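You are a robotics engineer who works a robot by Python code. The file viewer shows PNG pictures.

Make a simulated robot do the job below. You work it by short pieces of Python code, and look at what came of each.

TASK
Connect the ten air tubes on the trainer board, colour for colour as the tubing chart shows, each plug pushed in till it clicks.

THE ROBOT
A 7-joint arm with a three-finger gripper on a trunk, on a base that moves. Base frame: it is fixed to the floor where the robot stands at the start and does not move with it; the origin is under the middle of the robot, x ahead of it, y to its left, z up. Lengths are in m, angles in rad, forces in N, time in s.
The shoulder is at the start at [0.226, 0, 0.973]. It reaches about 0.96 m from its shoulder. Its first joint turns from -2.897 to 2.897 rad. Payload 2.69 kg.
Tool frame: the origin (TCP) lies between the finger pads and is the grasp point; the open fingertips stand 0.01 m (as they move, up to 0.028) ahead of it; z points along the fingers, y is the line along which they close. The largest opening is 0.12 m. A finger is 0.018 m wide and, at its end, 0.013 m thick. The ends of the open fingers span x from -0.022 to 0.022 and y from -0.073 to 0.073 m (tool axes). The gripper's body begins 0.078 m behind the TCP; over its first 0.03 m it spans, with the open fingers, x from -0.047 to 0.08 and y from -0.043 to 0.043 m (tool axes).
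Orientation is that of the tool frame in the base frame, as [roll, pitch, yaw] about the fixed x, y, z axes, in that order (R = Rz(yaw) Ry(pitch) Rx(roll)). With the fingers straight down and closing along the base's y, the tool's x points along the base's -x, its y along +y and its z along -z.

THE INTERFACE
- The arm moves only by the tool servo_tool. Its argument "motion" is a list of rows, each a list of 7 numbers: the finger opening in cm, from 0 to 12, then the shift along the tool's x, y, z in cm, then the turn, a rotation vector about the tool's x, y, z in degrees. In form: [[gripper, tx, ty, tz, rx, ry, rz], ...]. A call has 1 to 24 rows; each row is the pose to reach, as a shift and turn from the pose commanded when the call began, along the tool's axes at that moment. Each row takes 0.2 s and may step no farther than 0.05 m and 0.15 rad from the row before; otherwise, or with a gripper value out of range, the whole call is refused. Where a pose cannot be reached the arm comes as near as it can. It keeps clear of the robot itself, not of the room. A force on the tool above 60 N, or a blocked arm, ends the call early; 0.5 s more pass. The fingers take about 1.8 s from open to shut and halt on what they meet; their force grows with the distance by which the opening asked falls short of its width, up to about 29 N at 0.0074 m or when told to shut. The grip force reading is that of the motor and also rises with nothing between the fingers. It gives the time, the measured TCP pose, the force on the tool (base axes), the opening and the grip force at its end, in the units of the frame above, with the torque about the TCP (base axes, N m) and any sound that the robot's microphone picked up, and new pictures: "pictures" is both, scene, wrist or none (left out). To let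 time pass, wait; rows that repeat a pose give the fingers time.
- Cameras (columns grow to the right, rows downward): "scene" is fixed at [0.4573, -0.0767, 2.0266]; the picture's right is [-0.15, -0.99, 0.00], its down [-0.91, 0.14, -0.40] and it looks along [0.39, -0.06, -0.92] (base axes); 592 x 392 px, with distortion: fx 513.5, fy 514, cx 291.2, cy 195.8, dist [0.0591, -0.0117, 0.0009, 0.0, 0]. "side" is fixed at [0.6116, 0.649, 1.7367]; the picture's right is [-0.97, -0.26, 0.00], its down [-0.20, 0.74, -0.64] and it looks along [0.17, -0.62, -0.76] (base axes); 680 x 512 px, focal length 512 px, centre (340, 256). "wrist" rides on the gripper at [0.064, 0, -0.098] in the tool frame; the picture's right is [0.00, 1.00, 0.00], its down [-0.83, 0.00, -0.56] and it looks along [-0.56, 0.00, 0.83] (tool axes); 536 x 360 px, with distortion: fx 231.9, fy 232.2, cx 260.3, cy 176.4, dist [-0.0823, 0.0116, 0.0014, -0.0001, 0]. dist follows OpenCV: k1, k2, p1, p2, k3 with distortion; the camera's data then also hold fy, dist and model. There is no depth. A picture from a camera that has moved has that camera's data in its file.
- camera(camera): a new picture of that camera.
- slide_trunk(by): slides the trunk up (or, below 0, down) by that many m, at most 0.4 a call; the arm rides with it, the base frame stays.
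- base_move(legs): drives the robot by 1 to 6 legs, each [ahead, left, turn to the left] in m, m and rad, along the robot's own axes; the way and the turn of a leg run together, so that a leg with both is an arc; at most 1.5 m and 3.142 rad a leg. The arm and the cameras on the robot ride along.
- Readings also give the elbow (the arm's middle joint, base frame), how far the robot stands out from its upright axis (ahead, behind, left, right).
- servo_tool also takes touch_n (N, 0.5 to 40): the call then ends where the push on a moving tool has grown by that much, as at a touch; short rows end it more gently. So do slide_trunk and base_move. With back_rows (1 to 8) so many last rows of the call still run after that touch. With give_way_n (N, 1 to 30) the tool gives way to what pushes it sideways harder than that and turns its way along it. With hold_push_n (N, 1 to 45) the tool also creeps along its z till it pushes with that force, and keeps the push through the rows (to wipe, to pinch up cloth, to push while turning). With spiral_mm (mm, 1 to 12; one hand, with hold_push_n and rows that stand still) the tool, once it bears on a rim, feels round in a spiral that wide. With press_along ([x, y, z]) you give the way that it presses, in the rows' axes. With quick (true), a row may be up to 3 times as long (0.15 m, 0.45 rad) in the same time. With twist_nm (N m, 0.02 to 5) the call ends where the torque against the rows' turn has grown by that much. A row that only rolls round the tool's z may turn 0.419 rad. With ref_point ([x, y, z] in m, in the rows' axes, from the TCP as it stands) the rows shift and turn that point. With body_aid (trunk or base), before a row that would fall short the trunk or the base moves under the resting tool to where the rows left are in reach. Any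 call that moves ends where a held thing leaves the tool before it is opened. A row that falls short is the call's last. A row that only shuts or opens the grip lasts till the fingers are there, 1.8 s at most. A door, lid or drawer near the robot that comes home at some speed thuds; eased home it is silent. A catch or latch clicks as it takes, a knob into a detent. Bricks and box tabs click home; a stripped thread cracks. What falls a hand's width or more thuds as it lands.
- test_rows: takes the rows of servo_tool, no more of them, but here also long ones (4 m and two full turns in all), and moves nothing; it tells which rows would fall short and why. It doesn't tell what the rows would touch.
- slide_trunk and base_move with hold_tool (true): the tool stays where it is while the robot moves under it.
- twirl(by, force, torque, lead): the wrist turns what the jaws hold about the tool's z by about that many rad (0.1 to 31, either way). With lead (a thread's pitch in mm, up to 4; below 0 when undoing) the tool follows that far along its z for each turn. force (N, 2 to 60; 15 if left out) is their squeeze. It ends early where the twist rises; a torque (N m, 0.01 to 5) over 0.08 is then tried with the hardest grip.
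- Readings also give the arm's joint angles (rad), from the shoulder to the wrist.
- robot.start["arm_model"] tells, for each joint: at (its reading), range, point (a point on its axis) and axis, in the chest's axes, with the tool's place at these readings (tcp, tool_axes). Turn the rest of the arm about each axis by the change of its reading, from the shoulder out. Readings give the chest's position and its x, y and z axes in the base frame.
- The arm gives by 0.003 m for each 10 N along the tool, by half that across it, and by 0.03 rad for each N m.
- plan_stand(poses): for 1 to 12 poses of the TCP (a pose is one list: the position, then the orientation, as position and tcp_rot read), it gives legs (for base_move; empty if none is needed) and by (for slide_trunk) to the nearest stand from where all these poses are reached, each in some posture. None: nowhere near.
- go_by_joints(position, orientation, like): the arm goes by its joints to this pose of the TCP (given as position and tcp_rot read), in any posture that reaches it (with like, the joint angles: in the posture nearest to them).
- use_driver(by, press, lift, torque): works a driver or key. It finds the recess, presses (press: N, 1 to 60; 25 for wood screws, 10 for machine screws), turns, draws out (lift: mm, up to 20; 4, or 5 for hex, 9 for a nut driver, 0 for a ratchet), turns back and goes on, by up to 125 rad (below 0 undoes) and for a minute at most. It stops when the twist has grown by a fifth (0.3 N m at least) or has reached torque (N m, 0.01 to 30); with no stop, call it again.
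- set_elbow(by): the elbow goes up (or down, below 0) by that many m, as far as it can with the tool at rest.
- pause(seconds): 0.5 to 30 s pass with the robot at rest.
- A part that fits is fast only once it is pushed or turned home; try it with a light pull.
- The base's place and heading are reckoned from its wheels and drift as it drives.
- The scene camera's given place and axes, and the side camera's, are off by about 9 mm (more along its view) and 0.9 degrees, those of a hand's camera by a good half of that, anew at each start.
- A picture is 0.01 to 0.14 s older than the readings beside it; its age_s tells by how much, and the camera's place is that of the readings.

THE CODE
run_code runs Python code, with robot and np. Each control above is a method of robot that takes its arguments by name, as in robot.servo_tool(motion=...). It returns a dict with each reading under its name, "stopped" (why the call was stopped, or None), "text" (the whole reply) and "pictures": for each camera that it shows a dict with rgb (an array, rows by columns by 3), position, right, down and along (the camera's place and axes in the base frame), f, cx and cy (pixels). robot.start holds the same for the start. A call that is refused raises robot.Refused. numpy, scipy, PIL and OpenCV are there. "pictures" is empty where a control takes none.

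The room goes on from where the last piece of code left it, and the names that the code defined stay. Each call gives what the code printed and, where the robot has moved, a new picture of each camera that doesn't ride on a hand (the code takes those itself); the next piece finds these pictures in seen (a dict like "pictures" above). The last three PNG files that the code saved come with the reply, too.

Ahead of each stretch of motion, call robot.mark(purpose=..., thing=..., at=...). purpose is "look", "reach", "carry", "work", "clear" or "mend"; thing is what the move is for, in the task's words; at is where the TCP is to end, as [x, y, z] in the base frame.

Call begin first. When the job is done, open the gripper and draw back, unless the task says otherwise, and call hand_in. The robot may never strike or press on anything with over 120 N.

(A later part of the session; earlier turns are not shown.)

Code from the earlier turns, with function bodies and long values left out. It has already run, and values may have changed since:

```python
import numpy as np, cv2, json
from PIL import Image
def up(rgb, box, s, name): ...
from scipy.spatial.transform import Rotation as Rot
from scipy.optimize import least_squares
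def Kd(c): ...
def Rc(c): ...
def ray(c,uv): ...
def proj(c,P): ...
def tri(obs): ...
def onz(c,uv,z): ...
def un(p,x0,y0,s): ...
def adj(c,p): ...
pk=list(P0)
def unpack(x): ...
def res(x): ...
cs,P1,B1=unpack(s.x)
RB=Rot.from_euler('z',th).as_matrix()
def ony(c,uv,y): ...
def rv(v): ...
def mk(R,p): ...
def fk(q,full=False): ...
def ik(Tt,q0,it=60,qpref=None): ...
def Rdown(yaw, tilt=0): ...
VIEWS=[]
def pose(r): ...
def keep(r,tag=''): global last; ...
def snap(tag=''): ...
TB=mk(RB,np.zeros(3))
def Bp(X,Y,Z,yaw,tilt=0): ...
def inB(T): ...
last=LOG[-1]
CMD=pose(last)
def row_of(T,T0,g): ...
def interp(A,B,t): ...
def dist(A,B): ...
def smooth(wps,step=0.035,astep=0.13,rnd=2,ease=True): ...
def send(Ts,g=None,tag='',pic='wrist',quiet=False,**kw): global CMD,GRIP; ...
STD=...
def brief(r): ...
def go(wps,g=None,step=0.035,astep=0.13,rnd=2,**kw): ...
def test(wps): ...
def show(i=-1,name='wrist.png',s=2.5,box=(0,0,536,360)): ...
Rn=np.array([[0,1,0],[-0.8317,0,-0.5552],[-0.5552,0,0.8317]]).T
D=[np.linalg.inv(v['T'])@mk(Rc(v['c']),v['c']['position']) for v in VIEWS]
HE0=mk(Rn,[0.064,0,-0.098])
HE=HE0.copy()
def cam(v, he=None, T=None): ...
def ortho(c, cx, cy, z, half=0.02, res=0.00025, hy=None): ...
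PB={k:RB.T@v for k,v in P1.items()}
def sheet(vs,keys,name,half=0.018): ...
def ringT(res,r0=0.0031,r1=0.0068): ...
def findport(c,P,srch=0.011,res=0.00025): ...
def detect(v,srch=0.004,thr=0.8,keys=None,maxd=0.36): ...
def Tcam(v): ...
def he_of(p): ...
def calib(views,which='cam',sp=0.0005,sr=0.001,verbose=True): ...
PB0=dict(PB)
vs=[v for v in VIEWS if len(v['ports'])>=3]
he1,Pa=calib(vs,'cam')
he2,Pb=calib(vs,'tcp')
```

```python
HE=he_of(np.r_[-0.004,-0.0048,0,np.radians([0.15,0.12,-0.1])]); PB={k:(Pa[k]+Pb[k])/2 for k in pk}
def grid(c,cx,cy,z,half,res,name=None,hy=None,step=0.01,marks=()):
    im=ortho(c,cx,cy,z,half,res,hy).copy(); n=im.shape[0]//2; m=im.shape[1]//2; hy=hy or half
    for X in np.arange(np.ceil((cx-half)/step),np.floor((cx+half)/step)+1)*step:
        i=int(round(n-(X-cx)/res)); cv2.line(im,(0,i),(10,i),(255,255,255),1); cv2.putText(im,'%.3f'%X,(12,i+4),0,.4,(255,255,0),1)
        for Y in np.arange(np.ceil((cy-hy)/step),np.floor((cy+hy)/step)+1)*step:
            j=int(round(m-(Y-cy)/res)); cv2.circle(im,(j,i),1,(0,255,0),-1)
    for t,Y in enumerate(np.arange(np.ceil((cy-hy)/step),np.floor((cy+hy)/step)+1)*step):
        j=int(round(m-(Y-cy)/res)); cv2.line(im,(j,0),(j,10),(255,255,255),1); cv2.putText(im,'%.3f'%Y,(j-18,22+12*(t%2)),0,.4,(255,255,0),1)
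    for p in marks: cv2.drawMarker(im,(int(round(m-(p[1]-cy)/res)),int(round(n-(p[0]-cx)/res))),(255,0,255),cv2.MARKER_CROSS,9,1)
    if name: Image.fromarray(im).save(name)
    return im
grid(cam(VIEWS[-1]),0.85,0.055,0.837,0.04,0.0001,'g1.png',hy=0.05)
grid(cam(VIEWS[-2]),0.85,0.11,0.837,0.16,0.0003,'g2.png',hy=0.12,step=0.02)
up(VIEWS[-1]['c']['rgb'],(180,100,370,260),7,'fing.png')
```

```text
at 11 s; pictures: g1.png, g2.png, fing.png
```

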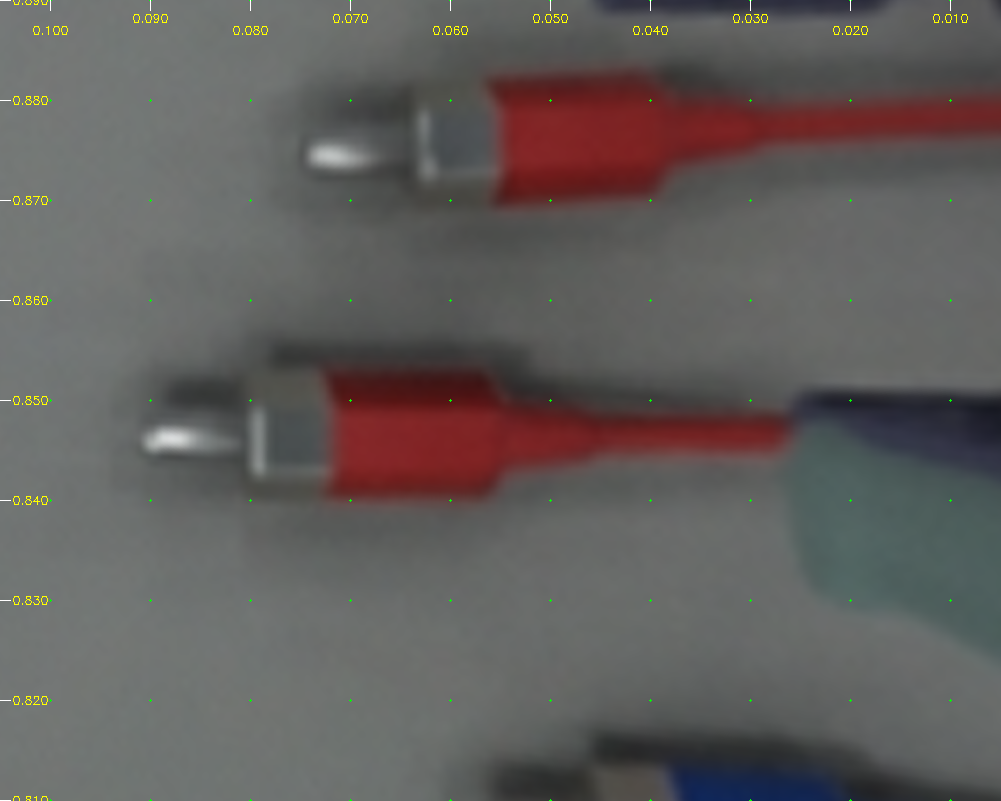

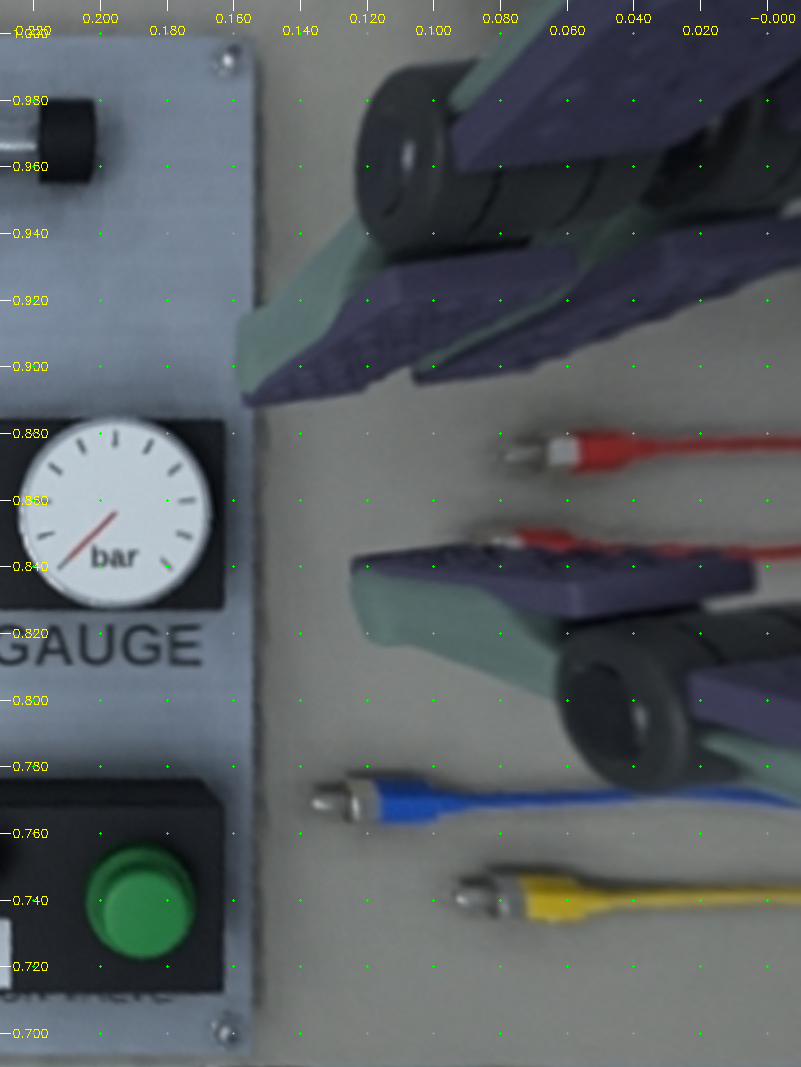

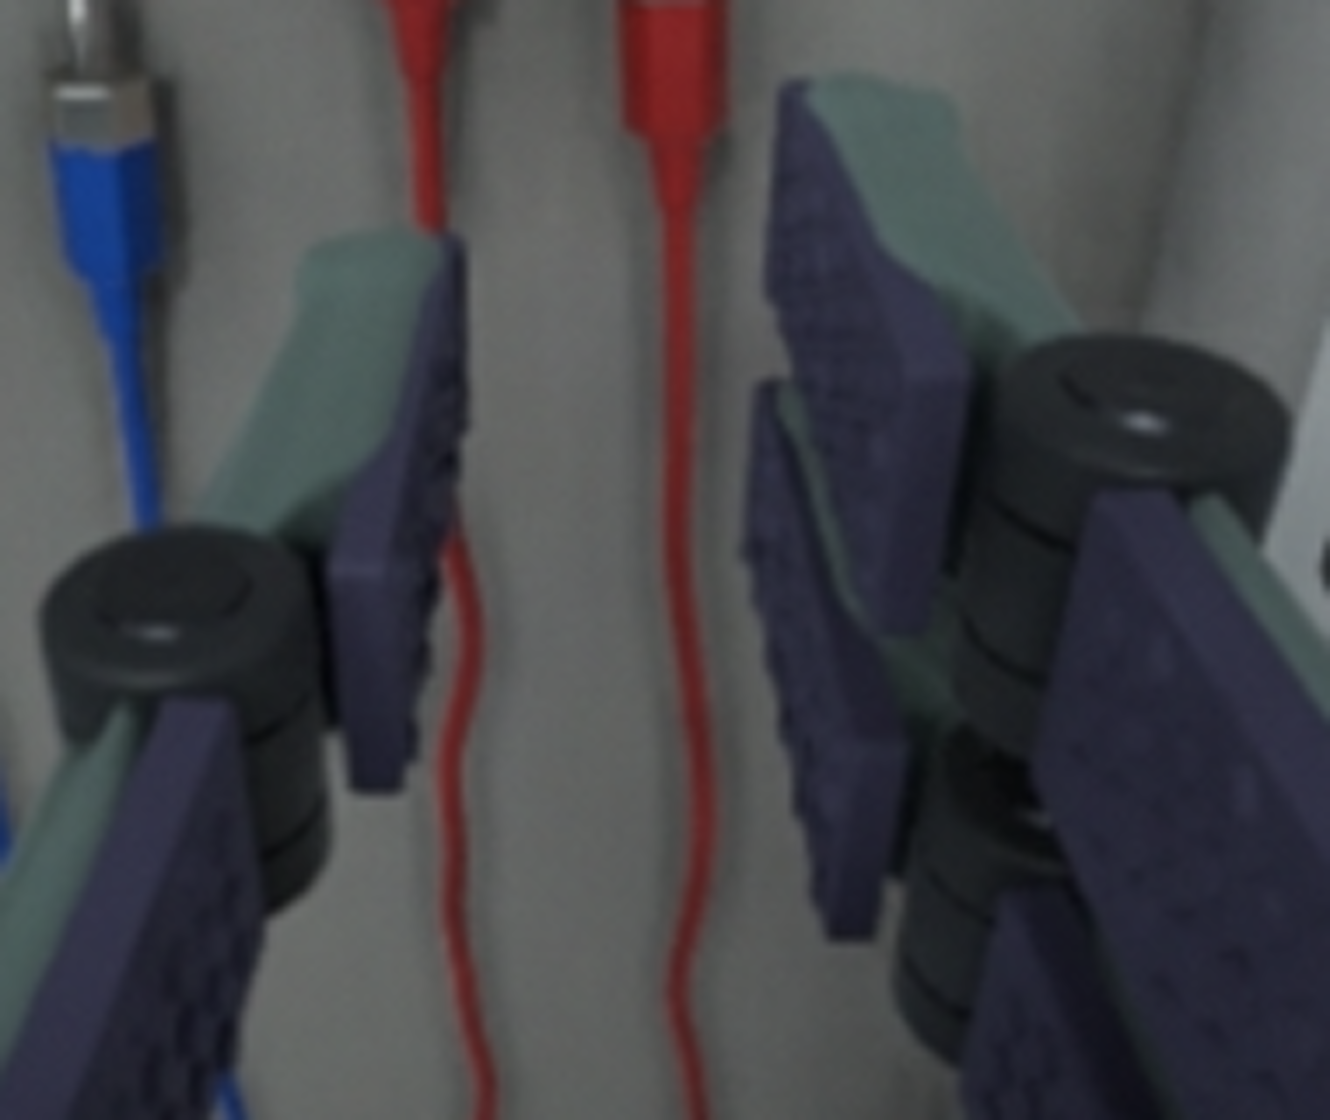

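```python
def tcam(c=None):
    c=dict(c or VIEWS[-1]['c']); c['position']=HE[:3,3]; c['right'],c['down'],c['along']=HE[:3,:3].T; return c
ct=tcam()
def onx(c,uv,x):
    o,v=ray(c,uv); return o+v*(x-o[0])/v[0]
for p,x in [((782,82),.0215),((768,290),.0045),((756,383),-.0045),((743,555),-.0215),((462,238),.0085),((467,430),-.0085)]:
    uv=un(p,180,100,7); print(p,onx(ct,uv,x),onz(ct,uv,0.024))
ct=tcam(VIEWS[0]['c'])
for p in [(226,84),(174,242),(590,345),(468,555),(152,310),(108,436),(405,625),(325,778)]:
    print(p,ony(ct,un(p,350,110,5),0.06))
for p in [(299,296),(314,353),(190,425),(222,483)]:
    print(p,ony(ct,un(p,0,0,2),-0.06))
# plug height and plate height by two views
ca,cb=cam(VIEWS[-2]),cam(VIEWS[-1]); cc=cam(VIEWS[2])
def viaG(c,px,cx,cy,z,half,res,hy): return proj(c,[cx-(px[1]-int(half/res))*res,cy-(px[0]-int(hy/res))*res,z])[0]
print('r2a collar edge',tri([(ca,viaG(ca,(578,452),.85,.11,.837,.16,.0003,.12)),(cb,viaG(cb,(497,142),.85,.055,.837,.04,.0001,.05))]))
print('screw',tri([(ca,un((766,243),0,0,2)),(cc,un((574,494),0,0,2))]))
print('plate corner',tri([(ca,un((775,257),0,0,2)),(cc,un((577,501),0,0,2))]))
up(VIEWS[1]['c']['rgb'],(0,70,140,180),8,'a.png')
up(VIEWS[0]['c']['rgb'],(220,130,330,220),10,'b.png')
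up(VIEWS[0]['c']['rgb'],(0,60,140,200),8,'c.png')
```

```text
(782, 82) [0.0215 0.0113 0.022 ] [0.0209 0.0116 0.024 ]
(768, 290) [0.0045 0.0113 0.0217] [0.0034 0.0117 0.024 ]
(756, 383) [-0.0045  0.011   0.0226] [-0.0052  0.0112  0.024 ]
(743, 555) [-0.0215  0.0109  0.022 ] [-0.0229  0.0112  0.024 ]
(462, 238) [ 0.0085 -0.0132  0.0226] [ 0.0079 -0.0133  0.024 ]
(467, 430) [-0.0085 -0.0133  0.0215] [-0.0099 -0.0135  0.024 ]
(226, 84) [0.0203 0.06   0.0059]
(174, 242) [0.0026 0.06   0.0062]
(590, 345) [ 0.0221  0.06   -0.0417]
(468, 555) [ 0.0041  0.06   -0.0417]
(152, 310) [-0.0058  0.06    0.0061]
(108, 436) [-0.0235  0.06    0.0065]
(405, 625) [-0.0047  0.06   -0.0401]
(325, 778) [-0.0222  0.06   -0.0411]
(299, 296) [ 0.0095 -0.06    0.0035]
(314, 353) [-0.0071 -0.06    0.0029]
(190, 425) [ 0.0091 -0.06   -0.0432]
(222, 483) [-0.0054 -0.06   -0.0429]
r2a collar edge (array([0.8753, 0.0543, 0.8337]), [np.float64(0.0006582790899224309), np.float64(0.0006582790899222303)])
screw (array([0.9892, 0.1619, 0.8378]), [np.float64(0.0014840030366930397), np.float64(0.001484003036692617)])
plate corner (array([0.9977, 0.1547, 0.837 ]), [np.float64(0.0019817359849919817), np.float64(0.001981735984992123)])
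at 11 s; pictures: a.png, b.png, c.png
```

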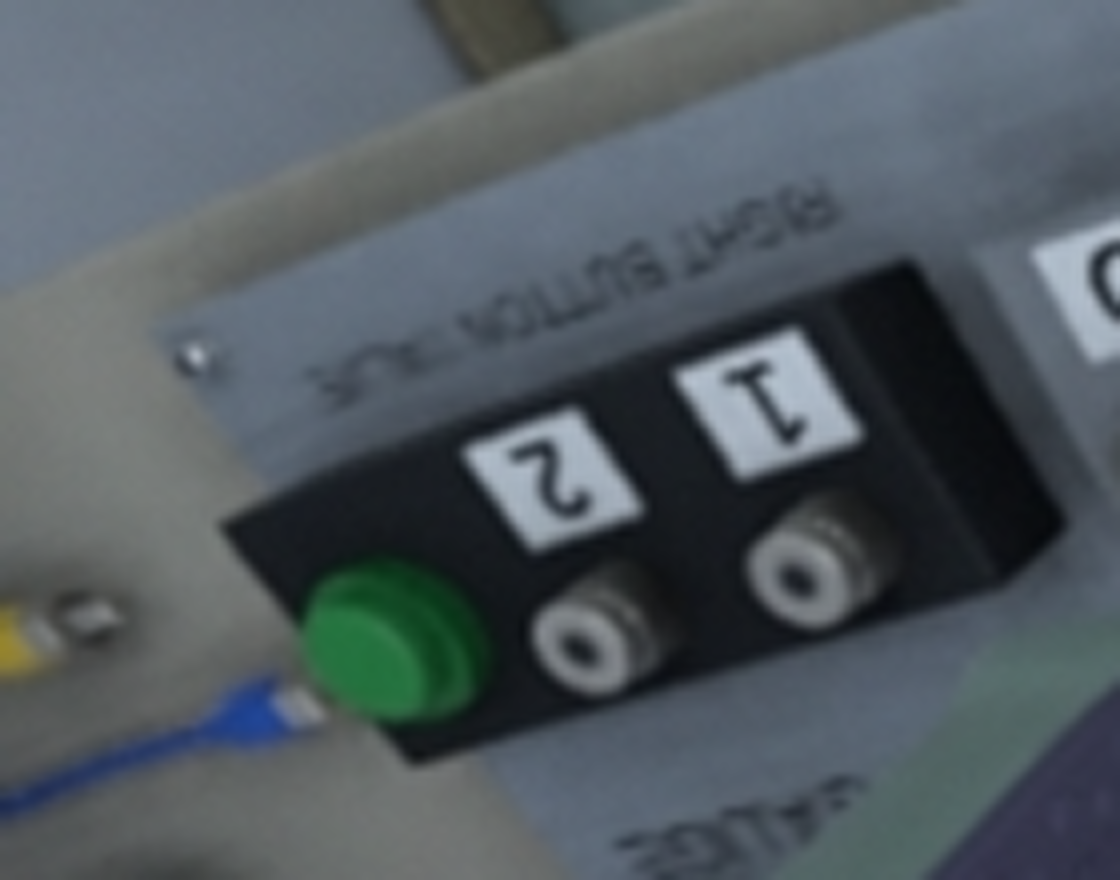

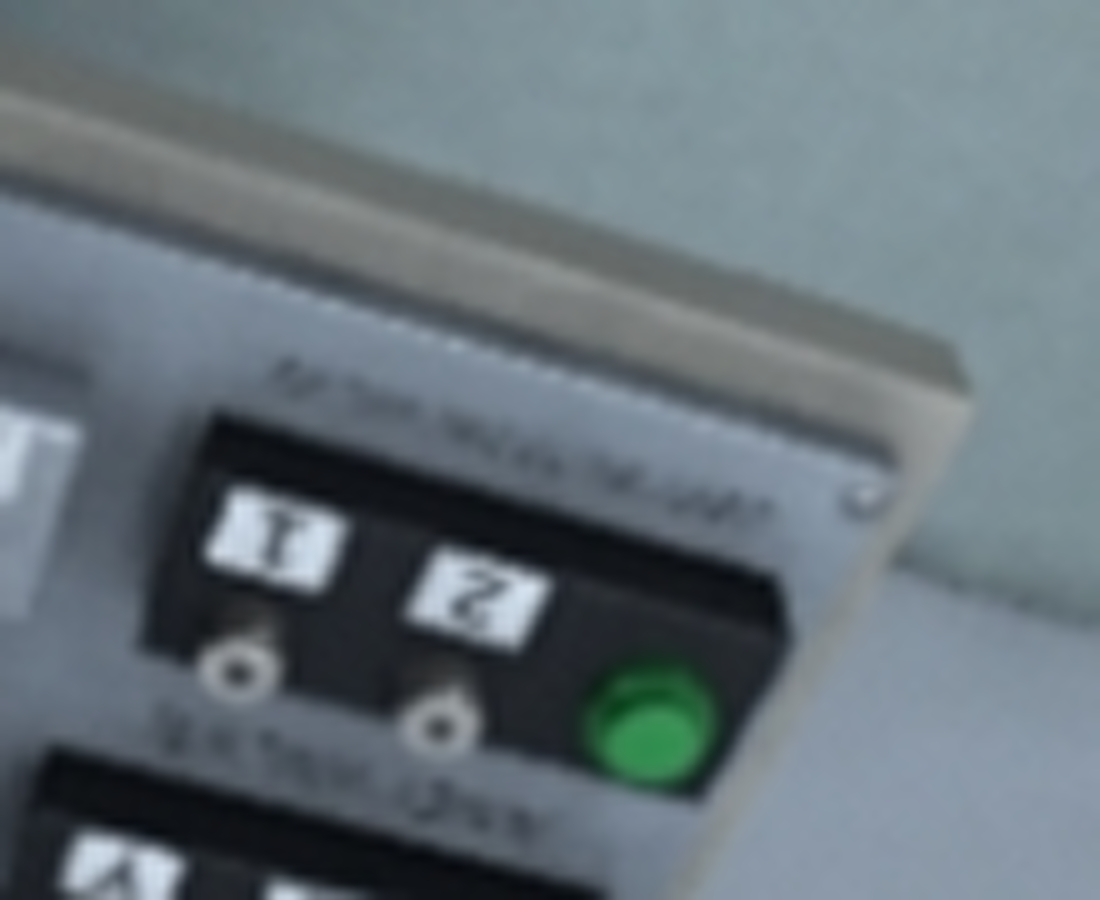

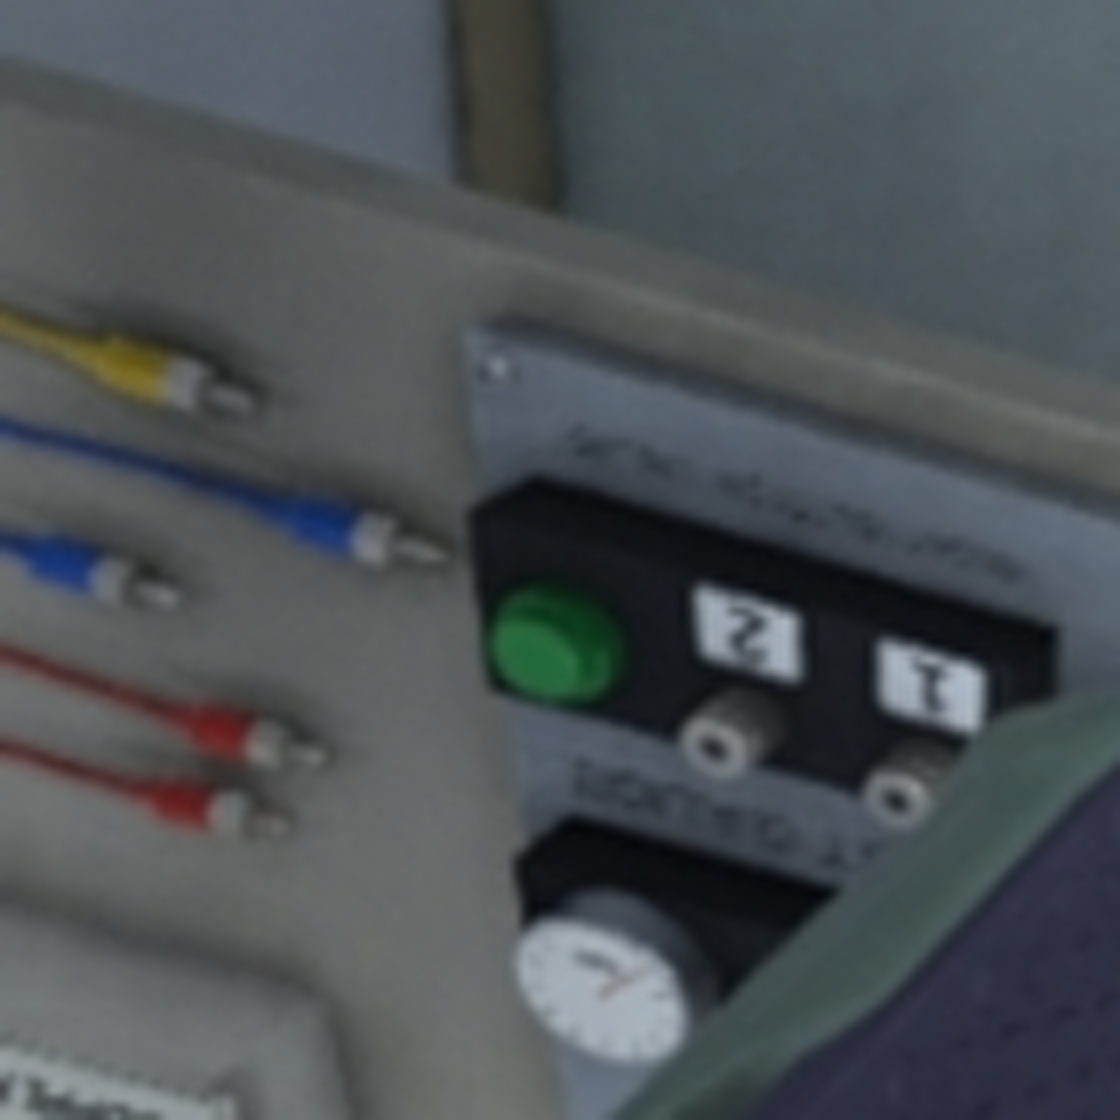

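```python
HE=he_of(np.r_[-0.004,-0.004,0,np.radians([0.15,0.12,-0.1])])
def Gp(p,yaw,tilt,gx=0.0,gz=0.017,gy=0.0):
    # tool pose that puts the tool point (gx,gy,gz) at board point p
    R=Rdown(np.radians(yaw),np.radians(tilt)); return TB@mk(R,np.array(p)-R@np.array([gx,gy,gz]))
cb=PB['CB']
W=[Bp(.87,.045,.93,0),Bp(.876,.043,.89,-88),Bp(.876,.043,.85,-88),Bp(.876,.06,.95,-80),Gp(cb+[0.02,0,.04],0,50),Gp(cb+[0.02,0,.02],0,50),Gp(cb+[0,0,.02],0,15)]
test(W)
def chestT(r=None):
    r=r or last; return mk(np.array(r['chest axes']).T,np.array(r['chest position']))
def simq(W):
    q=np.array(last['joint angles']); C=np.linalg.inv(chestT()); prev=CMD
    for T in W:
        for t in np.linspace(0,1,5)[1:]: q,e=ik(C@interp(prev,T,t),q,it=25)
        prev=T; p=fk(q,True)[1]
        print(np.round(q,2),round(e,4),'elbow',np.round(inB(chestT()@mk(np.eye(3),p[3]))[:3,3],2),'wrist',np.round(inB(chestT()@mk(np.eye(3),p[5]))[:3,3],2))
simq(W)
print(inB(chestT()@fk(last['joint angles']))[:3,3],inB(pose(last))[:3,3])
```

```text
every row is in reach
[ 1.68  1.85 -1.36  2.   -1.23  1.64  0.71] 0.0 elbow [ 0.58 -0.16  1.13] wrist [0.87 0.04 1.17]
[ 1.67  1.83 -1.45  2.02 -1.29  1.57  2.24] 0.0 elbow [ 0.58 -0.17  1.12] wrist [0.88 0.04 1.13]
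[ 1.66  1.78 -1.52  2.05 -1.37  1.52  2.26] 0.0 elbow [ 0.58 -0.17  1.1 ] wrist [0.88 0.04 1.09]
[ 1.64  1.88 -1.33  1.97 -1.19  1.66  2.13] 0.0 elbow [ 0.59 -0.15  1.14] wrist [0.88 0.06 1.19]
[ 1.12  1.79 -1.47  2.29 -2.22  1.49  1.59] 0.0 elbow [ 0.74 -0.06  1.1 ] wrist [0.79 0.3  1.08]
[ 1.11  1.76 -1.53  2.3  -2.27  1.48  1.62] 0.0 elbow [ 0.74 -0.06  1.09] wrist [0.79 0.3  1.06]
[ 1.02  1.8  -1.4   1.91 -1.55  1.57  1.25] 0.0 elbow [ 0.76 -0.03  1.11] wrist [0.9  0.3  1.15]
[0.8685 0.0463 0.9286] [0.8689 0.0458 0.9286]
at 11 s; pictures: scene, side
```

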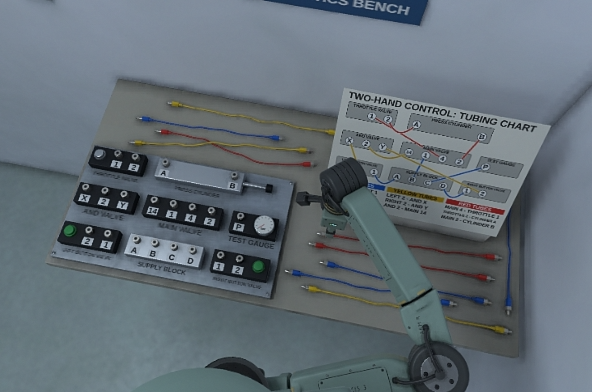

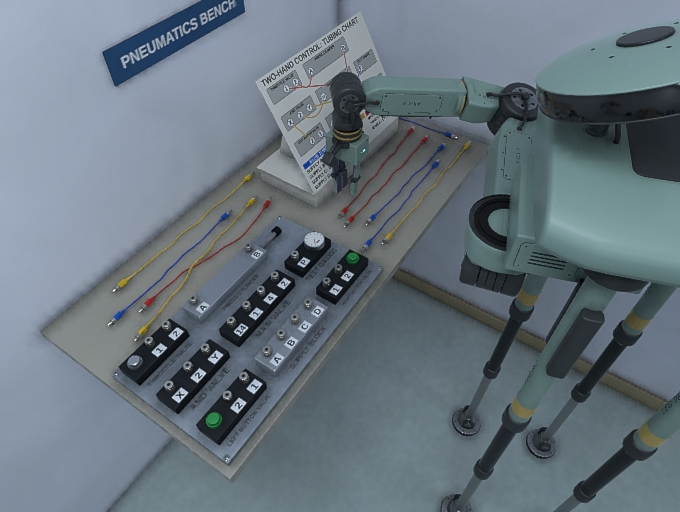

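```python
go([Bp(.868,.045,.925,20),Bp(.872,.045,.905,-50),Bp(.877,.0445,.878,-87)],g=2.0,astep=0.135,tag='h1'); show(name='w1.png',s=2.5)
grid(cam(VIEWS[-1]),0.87,0.05,0.834,0.04,0.0001,'g1.png',hy=0.05);
```

```text
t 16.4 B [0.8763 0.0439 0.8765] F [0.5 0.5 0.8] M [0.02 0.01 0.  ] op 0.0199 gf 0.1 q [ 1.67  1.87 -1.52  2.03 -1.27  1.49  2.22] err [0.6 0.8 1.5] [-0.21 -0.17 -0.02]
   >> None | ["joints allow a turn about the tool's z of: [0.698, -5.236]"]
at 16 s; pictures: scene, side, w1.png, g1.png
```

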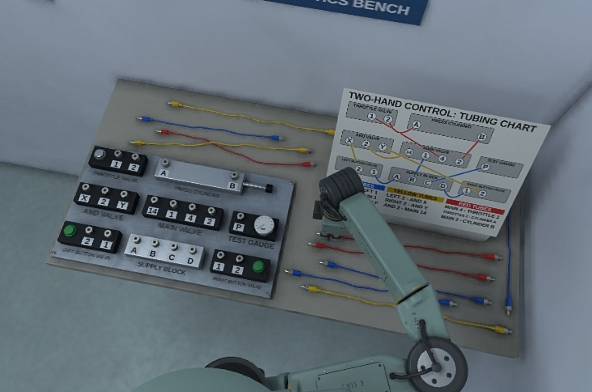

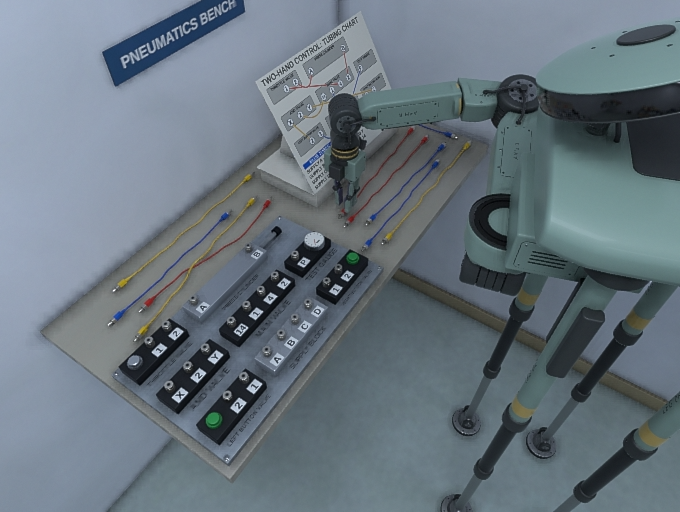

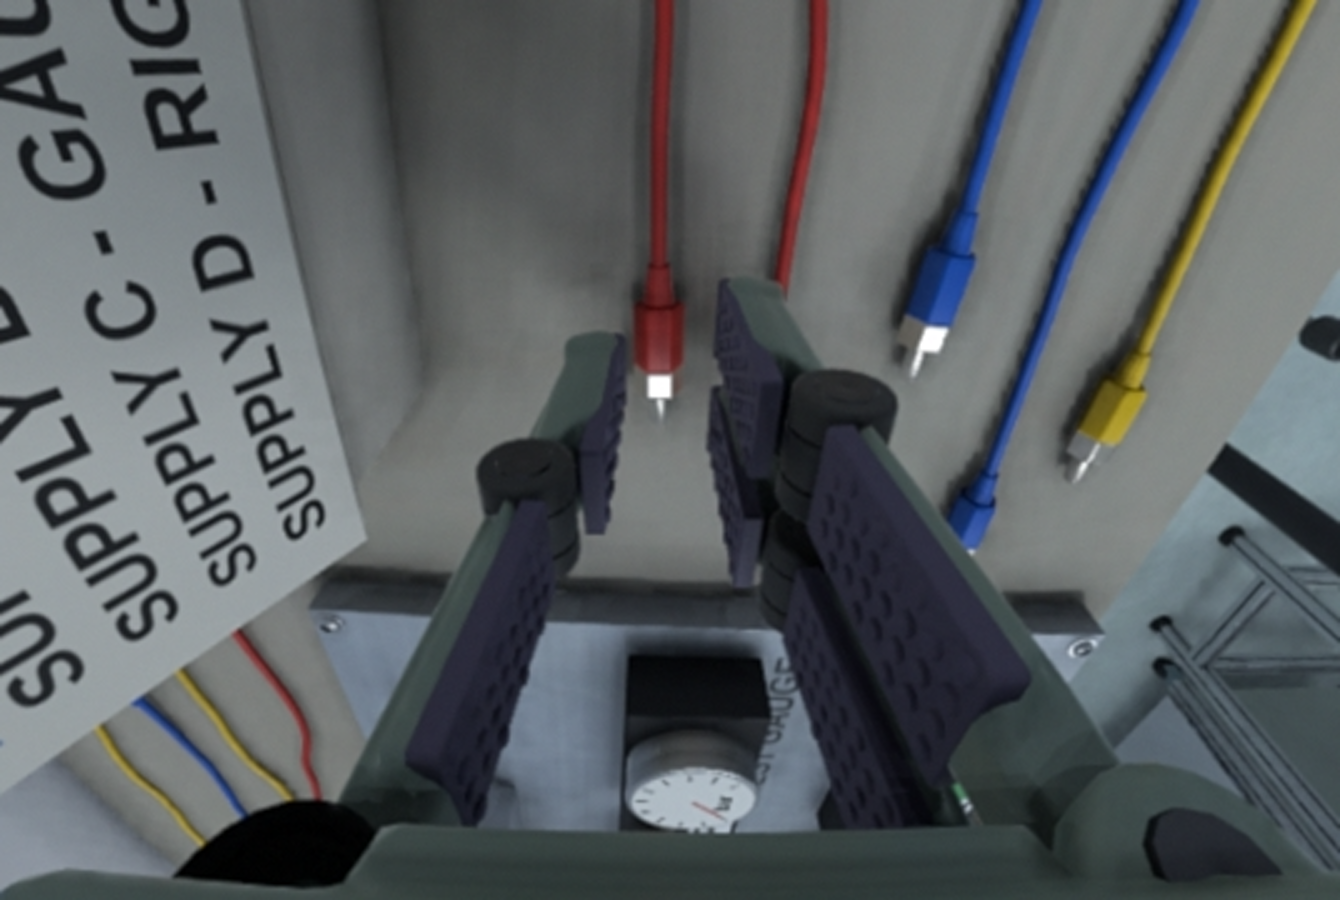

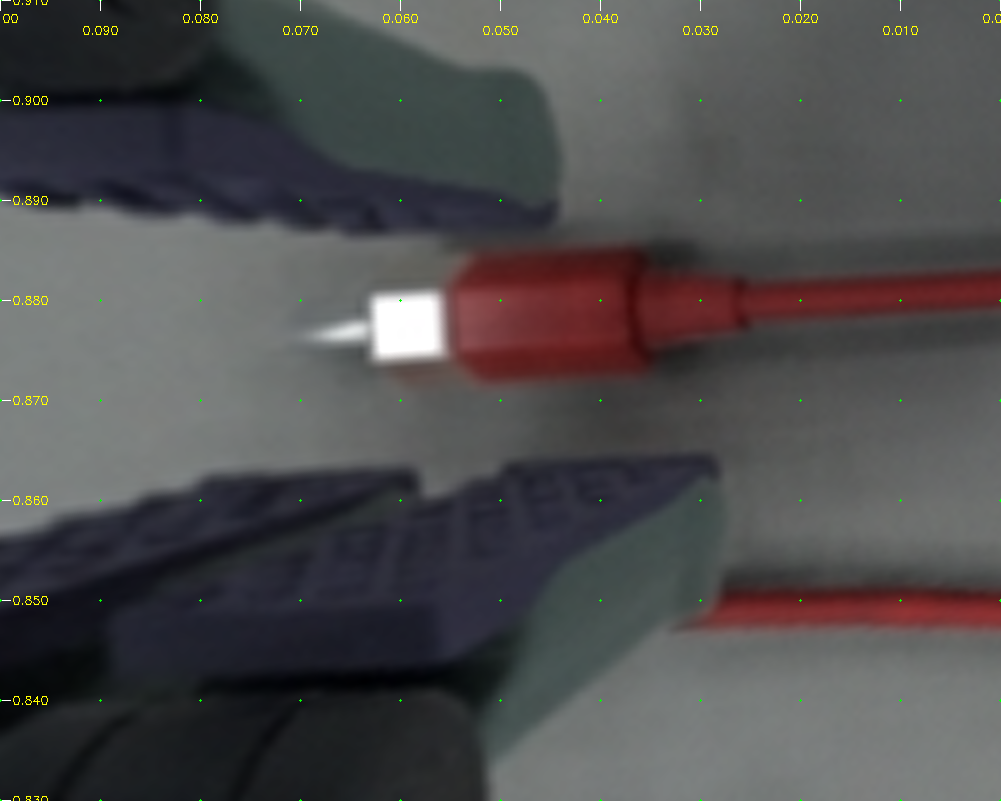

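```python
DIM=dict(tip=0.011,col=0.008,end=0.024,cone=0.034,R=0.00635,c0=0.0038,c1=0.0028,rt=0.0019)
def colmap(rgb,col):
    f=rgb.astype('f4'); R,G,B=f[...,0],f[...,1],f[...,2]; s=R+G+B+25
    if col=='r': m=(R-np.maximum(G,B))/s; return np.clip((m-0.04)/0.26,0,1)
    if col=='b': m=(B-R)/s; return np.clip((m-0.13)/0.28,0,1)
    if col=='y': m=(np.minimum(R,G*1.15)-B)/s; return np.clip((m-0.04)/0.27,0,1)
def ringpts(T,s,r,n,ph=0):
    a=np.arange(n)*2*np.pi/n+ph
    return (T[:3,:3]@np.array([r*np.cos(a),r*np.sin(a),np.full(n,-s)])).T+T[:3,3]
def plugT(p,d,roll=0,ref=(0,0,1.)):
    # frame: origin at the collar's front, z towards the tip; roll 0: a flat faces ref
    d=np.array(d,float);d/=np.linalg.norm(d); x=np.cross(ref,d); x/=np.linalg.norm(x)
    return mk(np.array([x,np.cross(d,x),d]).T@rv([0,0,roll]),p)
def parts(T,D=None):
    D=D or DIM
    return dict(col=np.vstack([ringpts(T,0,D['R'],6),ringpts(T,D['col'],D['R'],6)]),body=np.vstack([ringpts(T,D['col'],D['R'],6),ringpts(T,D['end'],D['R'],6)]),
      cone=np.vstack([ringpts(T,D['end'],D['c0'],12),ringpts(T,D['cone'],D['c1'],12)]),tube=np.vstack([ringpts(T,D['cone'],D['rt'],8),ringpts(T,D['cone']+0.012,D['rt'],8)]),
      tip=np.vstack([ringpts(T,0,.003,12),ringpts(T,-D['tip']+.003,.003,12),ringpts(T,-D['tip']+.001,.0022,12),ringpts(T,-D['tip'],.0003,12)]))
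SS=4
def sil(c,T,box,D=None):
    x0,y0,x1,y1=box; im=np.zeros(((y1-y0)*SS,(x1-x0)*SS),'u1'); P=parts(T,D)
    front=(c['position']-T[:3,3])@T[:3,2]>-(D or DIM)['col']
    for k in (['tube','cone','body','col'] if front else ['body','cone','tube']):
        uv=(proj(c,P[k])-[x0,y0]+.5)*SS-.5
        cv2.fillConvexPoly(im,cv2.convexHull(np.round(uv*16).astype('i4')),0 if k=='col' else 255,cv2.LINE_AA,4)
    im=cv2.erode(im,np.ones((2,2),'u1')) if False else im
    return cv2.GaussianBlur(cv2.resize(im.astype('f4')/255,None,fx=1/SS,fy=1/SS,interpolation=cv2.INTER_AREA),(0,0),0.8)
def prep(c,T,col,pad=7):
    P=parts(T); uv=proj(c,np.vstack([P['body'],P['cone']])); H,W_=c['rgb'].shape[:2]
    x0,y0=np.maximum(np.floor(uv.min(0)).astype(int)-pad,0); x1,y1=np.minimum(np.ceil(uv.max(0)).astype(int)+pad,[W_,H])
    box=(x0,y0,x1,y1); m=colmap(c['rgb'][y0:y1,x0:x1],col)
    w=np.zeros(m.shape,'u1'); cv2.fillConvexPoly(w,cv2.convexHull(np.round(uv-[x0,y0]).astype('i4')),1); w=cv2.dilate(w,np.ones((2*pad-3,2*pad-3),'u1'))
    return box,m,w.astype('f4')
def fitplug(cams,mkT,x0,col,steps,prior=None,mkD=None,rounds=2):
    x=np.array(x0,float); steps=np.array(steps,float)
    for it in range(rounds):
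        pr=[prep(c,mkT(x),col,9 if it==0 else 6) for c in cams]; xs=x.copy()
        def rs(u):
            xx=xs+(u-1)*steps*10; T=mkT(xx); D=mkD(xx) if mkD else None
            r=[((sil(c,T,b,D)-m)*w).ravel() for c,(b,m,w) in zip(cams,pr)]
            if prior is not None: r.append(0.5*(xx-np.array(x0))/np.array(prior))
            return np.concatenate(r)
        def jac(u):
            return np.array([(rs(u+e*.1)-rs(u-e*.1))/.2 for e in np.eye(len(u))]).T
        s=least_squares(rs,np.ones(len(x)),jac,max_nfev=25,loss='soft_l1',f_scale=0.4); x=xs+(s.x-1)*steps*10
    return x,float(np.sum(s.fun**2)/sum(m.sum() for b,m,w in pr))
def overlay(c,T,name=None,s=8,pad=22,pts=()):
    P=parts(T); uv=proj(c,np.vstack([P['tip'],P['body'],P['cone']])); H,W_=c['rgb'].shape[:2]
    x0,y0=np.maximum(np.floor(uv.min(0)).astype(int)-pad,0); x1,y1=np.minimum(np.ceil(uv.max(0)).astype(int)+pad,[W_,H])
    im=cv2.resize(np.ascontiguousarray(c['rgb'][y0:y1,x0:x1]),None,fx=s,fy=s,interpolation=cv2.INTER_CUBIC); raw=im.copy()
    f=lambda Q:np.round((proj(c,Q)-[x0,y0]+.5)*s-.5).astype('i4')
    for k in ['tip','col','body','cone']: cv2.polylines(im,[cv2.convexHull(f(P[k]))],True,(0,255,0),1)
    for p in pts: cv2.drawMarker(im,tuple(int(a) for a in f(p)[0]),(255,0,255),cv2.MARKER_CROSS,11,1)
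    im=np.hstack([raw,im])
    if name: Image.fromarray(im).save(name)
    return im
def dirv(az,el=0): return np.array([np.cos(el)*np.cos(az),np.cos(el)*np.sin(az),np.sin(el)])
cs_=[cam(VIEWS[-1]),cam(VIEWS[-2])]
for c in cs_:
    x,e=fitplug([c],lambda x:plugT([x[0],x[1],0.8325],dirv(x[2])),[.876,.062,np.radians(93)],'r',[2e-4,2e-4,.01]); print(x,np.degrees(x[2]),e)
mkD=lambda x:dict(DIM,end=x[3],cone=x[4],R=x[5],c0=x[6],c1=x[7],rt=x[8])
x,e=fitplug([cs_[0]],lambda x:plugT([x[0],x[1],0.8325],dirv(x[2])),[.877,.061,np.radians(93),.024,.034,.00635,.0038,.0028,.0019],'r',[2e-4,2e-4,.01]+[2e-4]*6,mkD=mkD); print(x*1000,e)
T=plugT([x[0],x[1],0.8325],dirv(x[2])); overlay(cs_[0],T,'o1.png'); overlay(cs_[1],T,'o2.png');
```

```text
[0.8775 0.0605 1.6327] 93.54599346187605 0.017299065366387367
[0.8761 0.0632 1.6368] 93.7800760609425 0.006948541849851608
[ 877.5157   60.4511 1633.2242   24.1122   34.6649    6.2514    3.8894    2.2328    1.6746] 0.014171360991895199
at 16 s; pictures: o1.png, o2.png
```

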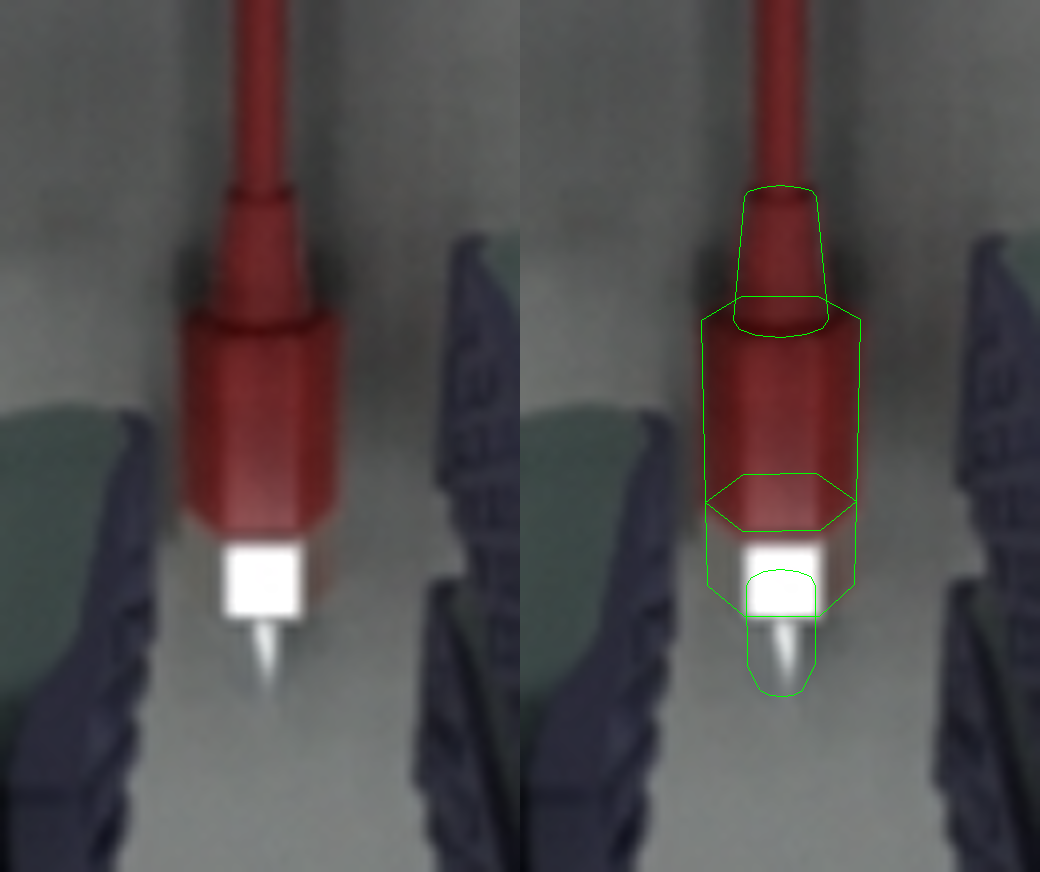

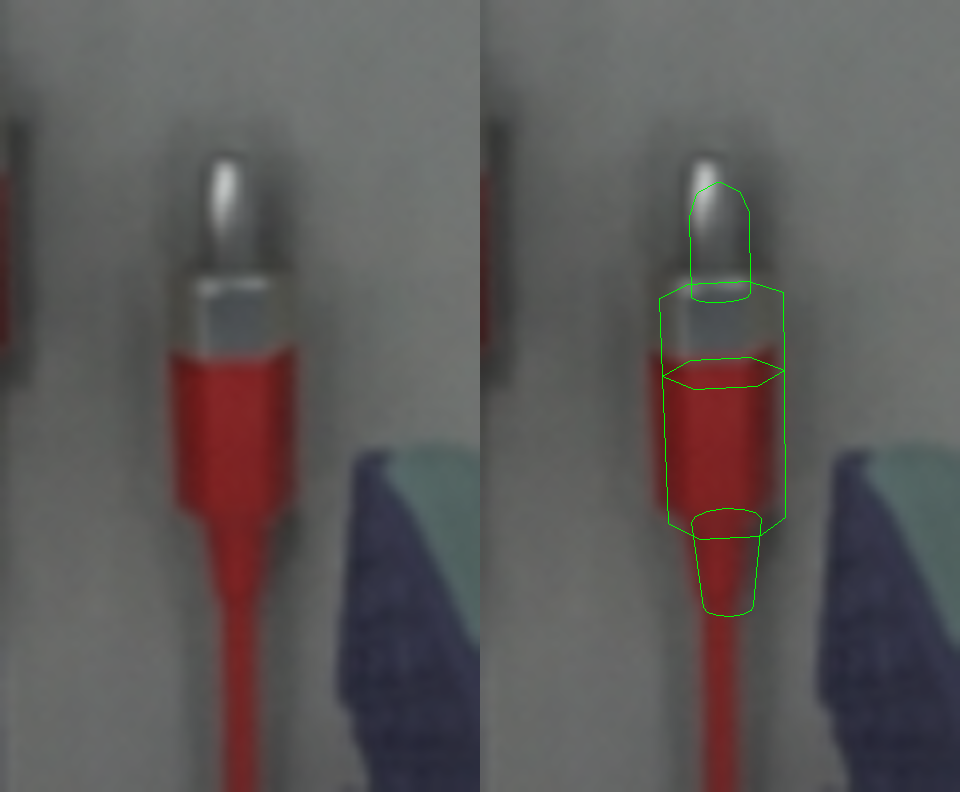

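```python
DIM.update(cone=0.0345,c0=0.0039,c1=0.0025,rt=0.0018,R=0.0063)
def rel(Ttarget,ref=None):
    # command that brings the measured pose (or the pose of a view) to Ttarget
    return CMD@np.linalg.inv(pose(last) if ref is None else ref)@Ttarget
def upz(T,dz): T=T.copy(); T[2,3]+=dz; return T
pc=T[:3,3]-0.020*T[:3,2]; az=np.degrees(x[2])-180
Tg=rel(Bp(pc[0],pc[1],0.849,az))
Ts=[upz(Tg,d) for d in [.02,.013,.009,.007,.0055,.004,.003,.002,.001,0,-.001,-.002,-.003,-.004,-.005,-.006]]
r=send(Ts,touch_n=3,tag='touch'); print(r['text']); show(name='w1.png',s=5,box=(170,70,380,260))
```

```text
t 20.0 B [0.8783 0.0419 0.8481] F [-0.6  0.2  0.7] M [ 0.03  0.01 -0.02] op 0.0199 gf 0.0 q [ 1.66  1.84 -1.58  2.04 -1.33  1.45  2.22] err [0. 0. 0.] [-0. -0. -0.]
   >> stopped in row 15: the force on the tool changed by as much as was asked; the commanded pose now lies on the row's line, as far along as the tool got | ["joints allow a turn about the tool's z of: [0.698, -5.236]", "stopped in row 15: the force on the tool changed by as much as was asked; the commanded pose now lies on the row's line, as far along as the tool got"]
clock: 20.0
position: [0.8425, -0.2516, 0.8481]
tcp_rot: [3.139, -0.006, -1.846]
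ft_force: [-0.5, 0.4, 0.7]
wrist_torque: [0.03, 0.0, -0.02]
opening: 0.0199
finger_force: 0.0
joint angles: [1.656, 1.843, -1.576, 2.04, -1.332, 1.45, 2.215]
elbow: [0.4949, -0.3488, 1.1199]
joints allow a turn about the tool's z of: [0.698, -5.236]
trunk travel left (down, up): [-0.601, 0.012]
robot x, y, heading: [0.2658, 0.0004, -0.001]
stands out: [0.625, 0.306, 0.306, 0.419]
chest position: [0.3913, 0.0004, 1.0237]
chest axes: [[1.0, 0.0006, 0.0001], [-0.0006, 1.0, 0.0], [-0.0001, 0.0, 1.0]]
stopped in row 15: the force on the tool changed by as much as was asked; the commanded pose now lies on the row's line, as far along as the tool got
at 20 s; pictures: scene, side, w1.png
```

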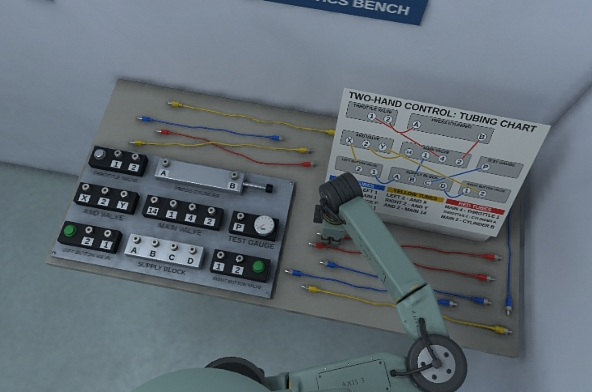

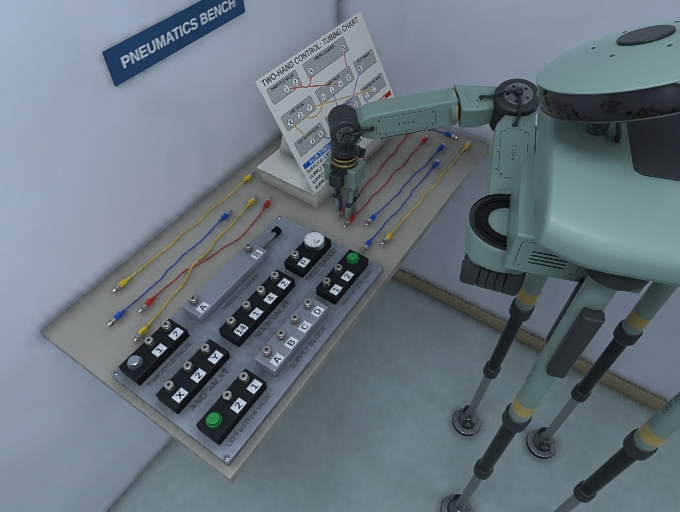

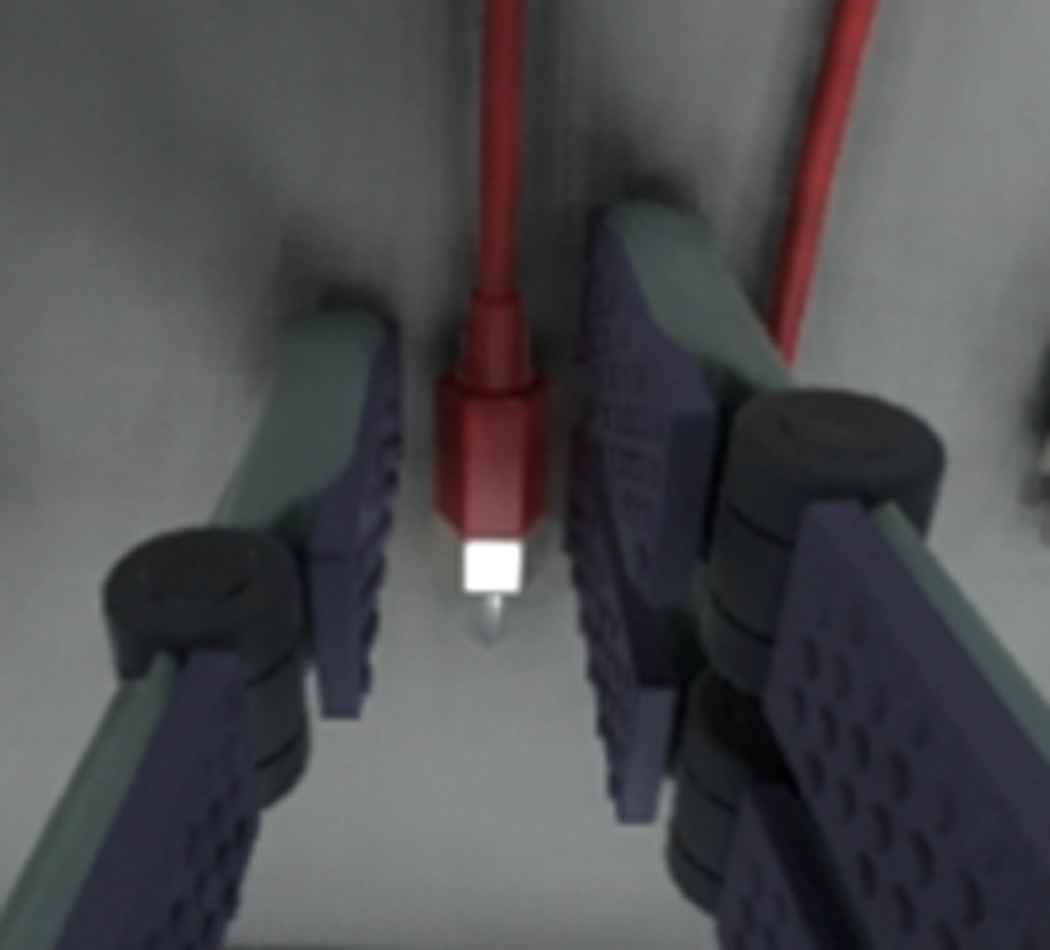

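```python
STD=STD+('joints allow',)
def fit_inhand(v,T0,col,prior=(.003,.001,.003,.15,.05,.5),steps=(2e-4,2e-4,3e-4,.01,.01,.05)):
    c=tcam(v['c'])
    mkT=lambda x:mk(rv([0,x[3],0])@T0[:3,:3]@rv([0,0,x[5]]) if False else rv([0,x[3],0])@rv(np.cross(T0[:3,2],[0,1,0])*x[4])@T0[:3,:3]@rv([0,0,x[5]]),np.zeros(3))@mk(np.eye(3),[0,0,0.016])
    def mT(x):
        T=mkT(x); T[:3,3]+=T0[:3,3]-0.016*T0[:3,2]+x[:3]; return T
    x,e=fitplug([c],mT,np.zeros(6),col,steps,prior=prior); T=mT(x)
    ang=np.degrees(np.arctan2(T[2,2],-T[0,2]))
    print('in hand: collar',np.round(T[:3,3]*1000,1),'tipc',np.round((T[:3,3]+.008*T[:3,2])*1000,1),'pitch',round(ang,1),'side',round(np.degrees(np.arcsin(T[1,2])),1),'droll',round(np.degrees(x[5]),1),'e',round(e,3))
    return T
H0=plugT([-0.020,0,0.0165],[-1,0,0],ref=(0,0,-1.))
Hpre=fit_inhand(VIEWS[-1],H0,'r')
r=send([CMD],g=0.85,tag='grip')
H=fit_inhand(VIEWS[-1],Hpre,'r'); overlay(tcam(),H,'o1.png')
robot.mark(purpose='carry',thing='red tube',at=[float(a) for a in Gp(cb+[0,0,.02],0,20)[:3,3]])
r=go([upz(CMD,0.035)],step=0.015,tag='lift')
H=fit_inhand(VIEWS[-1],H,'r'); overlay(tcam(),H,'o2.png'); show(name='w1.png',s=2)
```

```text
in hand: collar [-21.7   0.4  17.7] tipc [-29.6   0.4  16.9] pitch -5.6 side 0.1 droll -0.6 e 0.05
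t 21.1 B [0.8776 0.0391 0.8477] F [ 0.2  0.1 -0.8] M [-0.04 -0.04 -0.02] op 0.0139 gf 15.2 q [ 1.66  1.84 -1.57  2.04 -1.33  1.45  2.22] err [2.7 0.8 0.4] [0.11 0.   0.  ]
   >> None | ['mean force: [0.01, -0.06, 0.12]']
in hand: collar [-22.1   0.   15.8] tipc [-30.   -0.   14.4] pitch -10.2 side -0.3 droll -5.7 e 0.097
t 22.2 B [0.8762 0.0412 0.8827] F [ 0.1  0.7 -0.3] M [-0.02  0.    0.01] op 0.0139 gf 14.7 q [ 1.67  1.88 -1.51  2.03 -1.27  1.49  2.2 ] err [0.5 2.1 0.4] [ 0.18 -0.11 -0.  ]
in hand: collar [-23.3   0.   14.6] tipc [-30.7  -0.   11.4] pitch -23.5 side -0.3 droll -6.2 e 0.131
at 22 s; pictures: scene, side, o1.png, o2.png, w1.png
```

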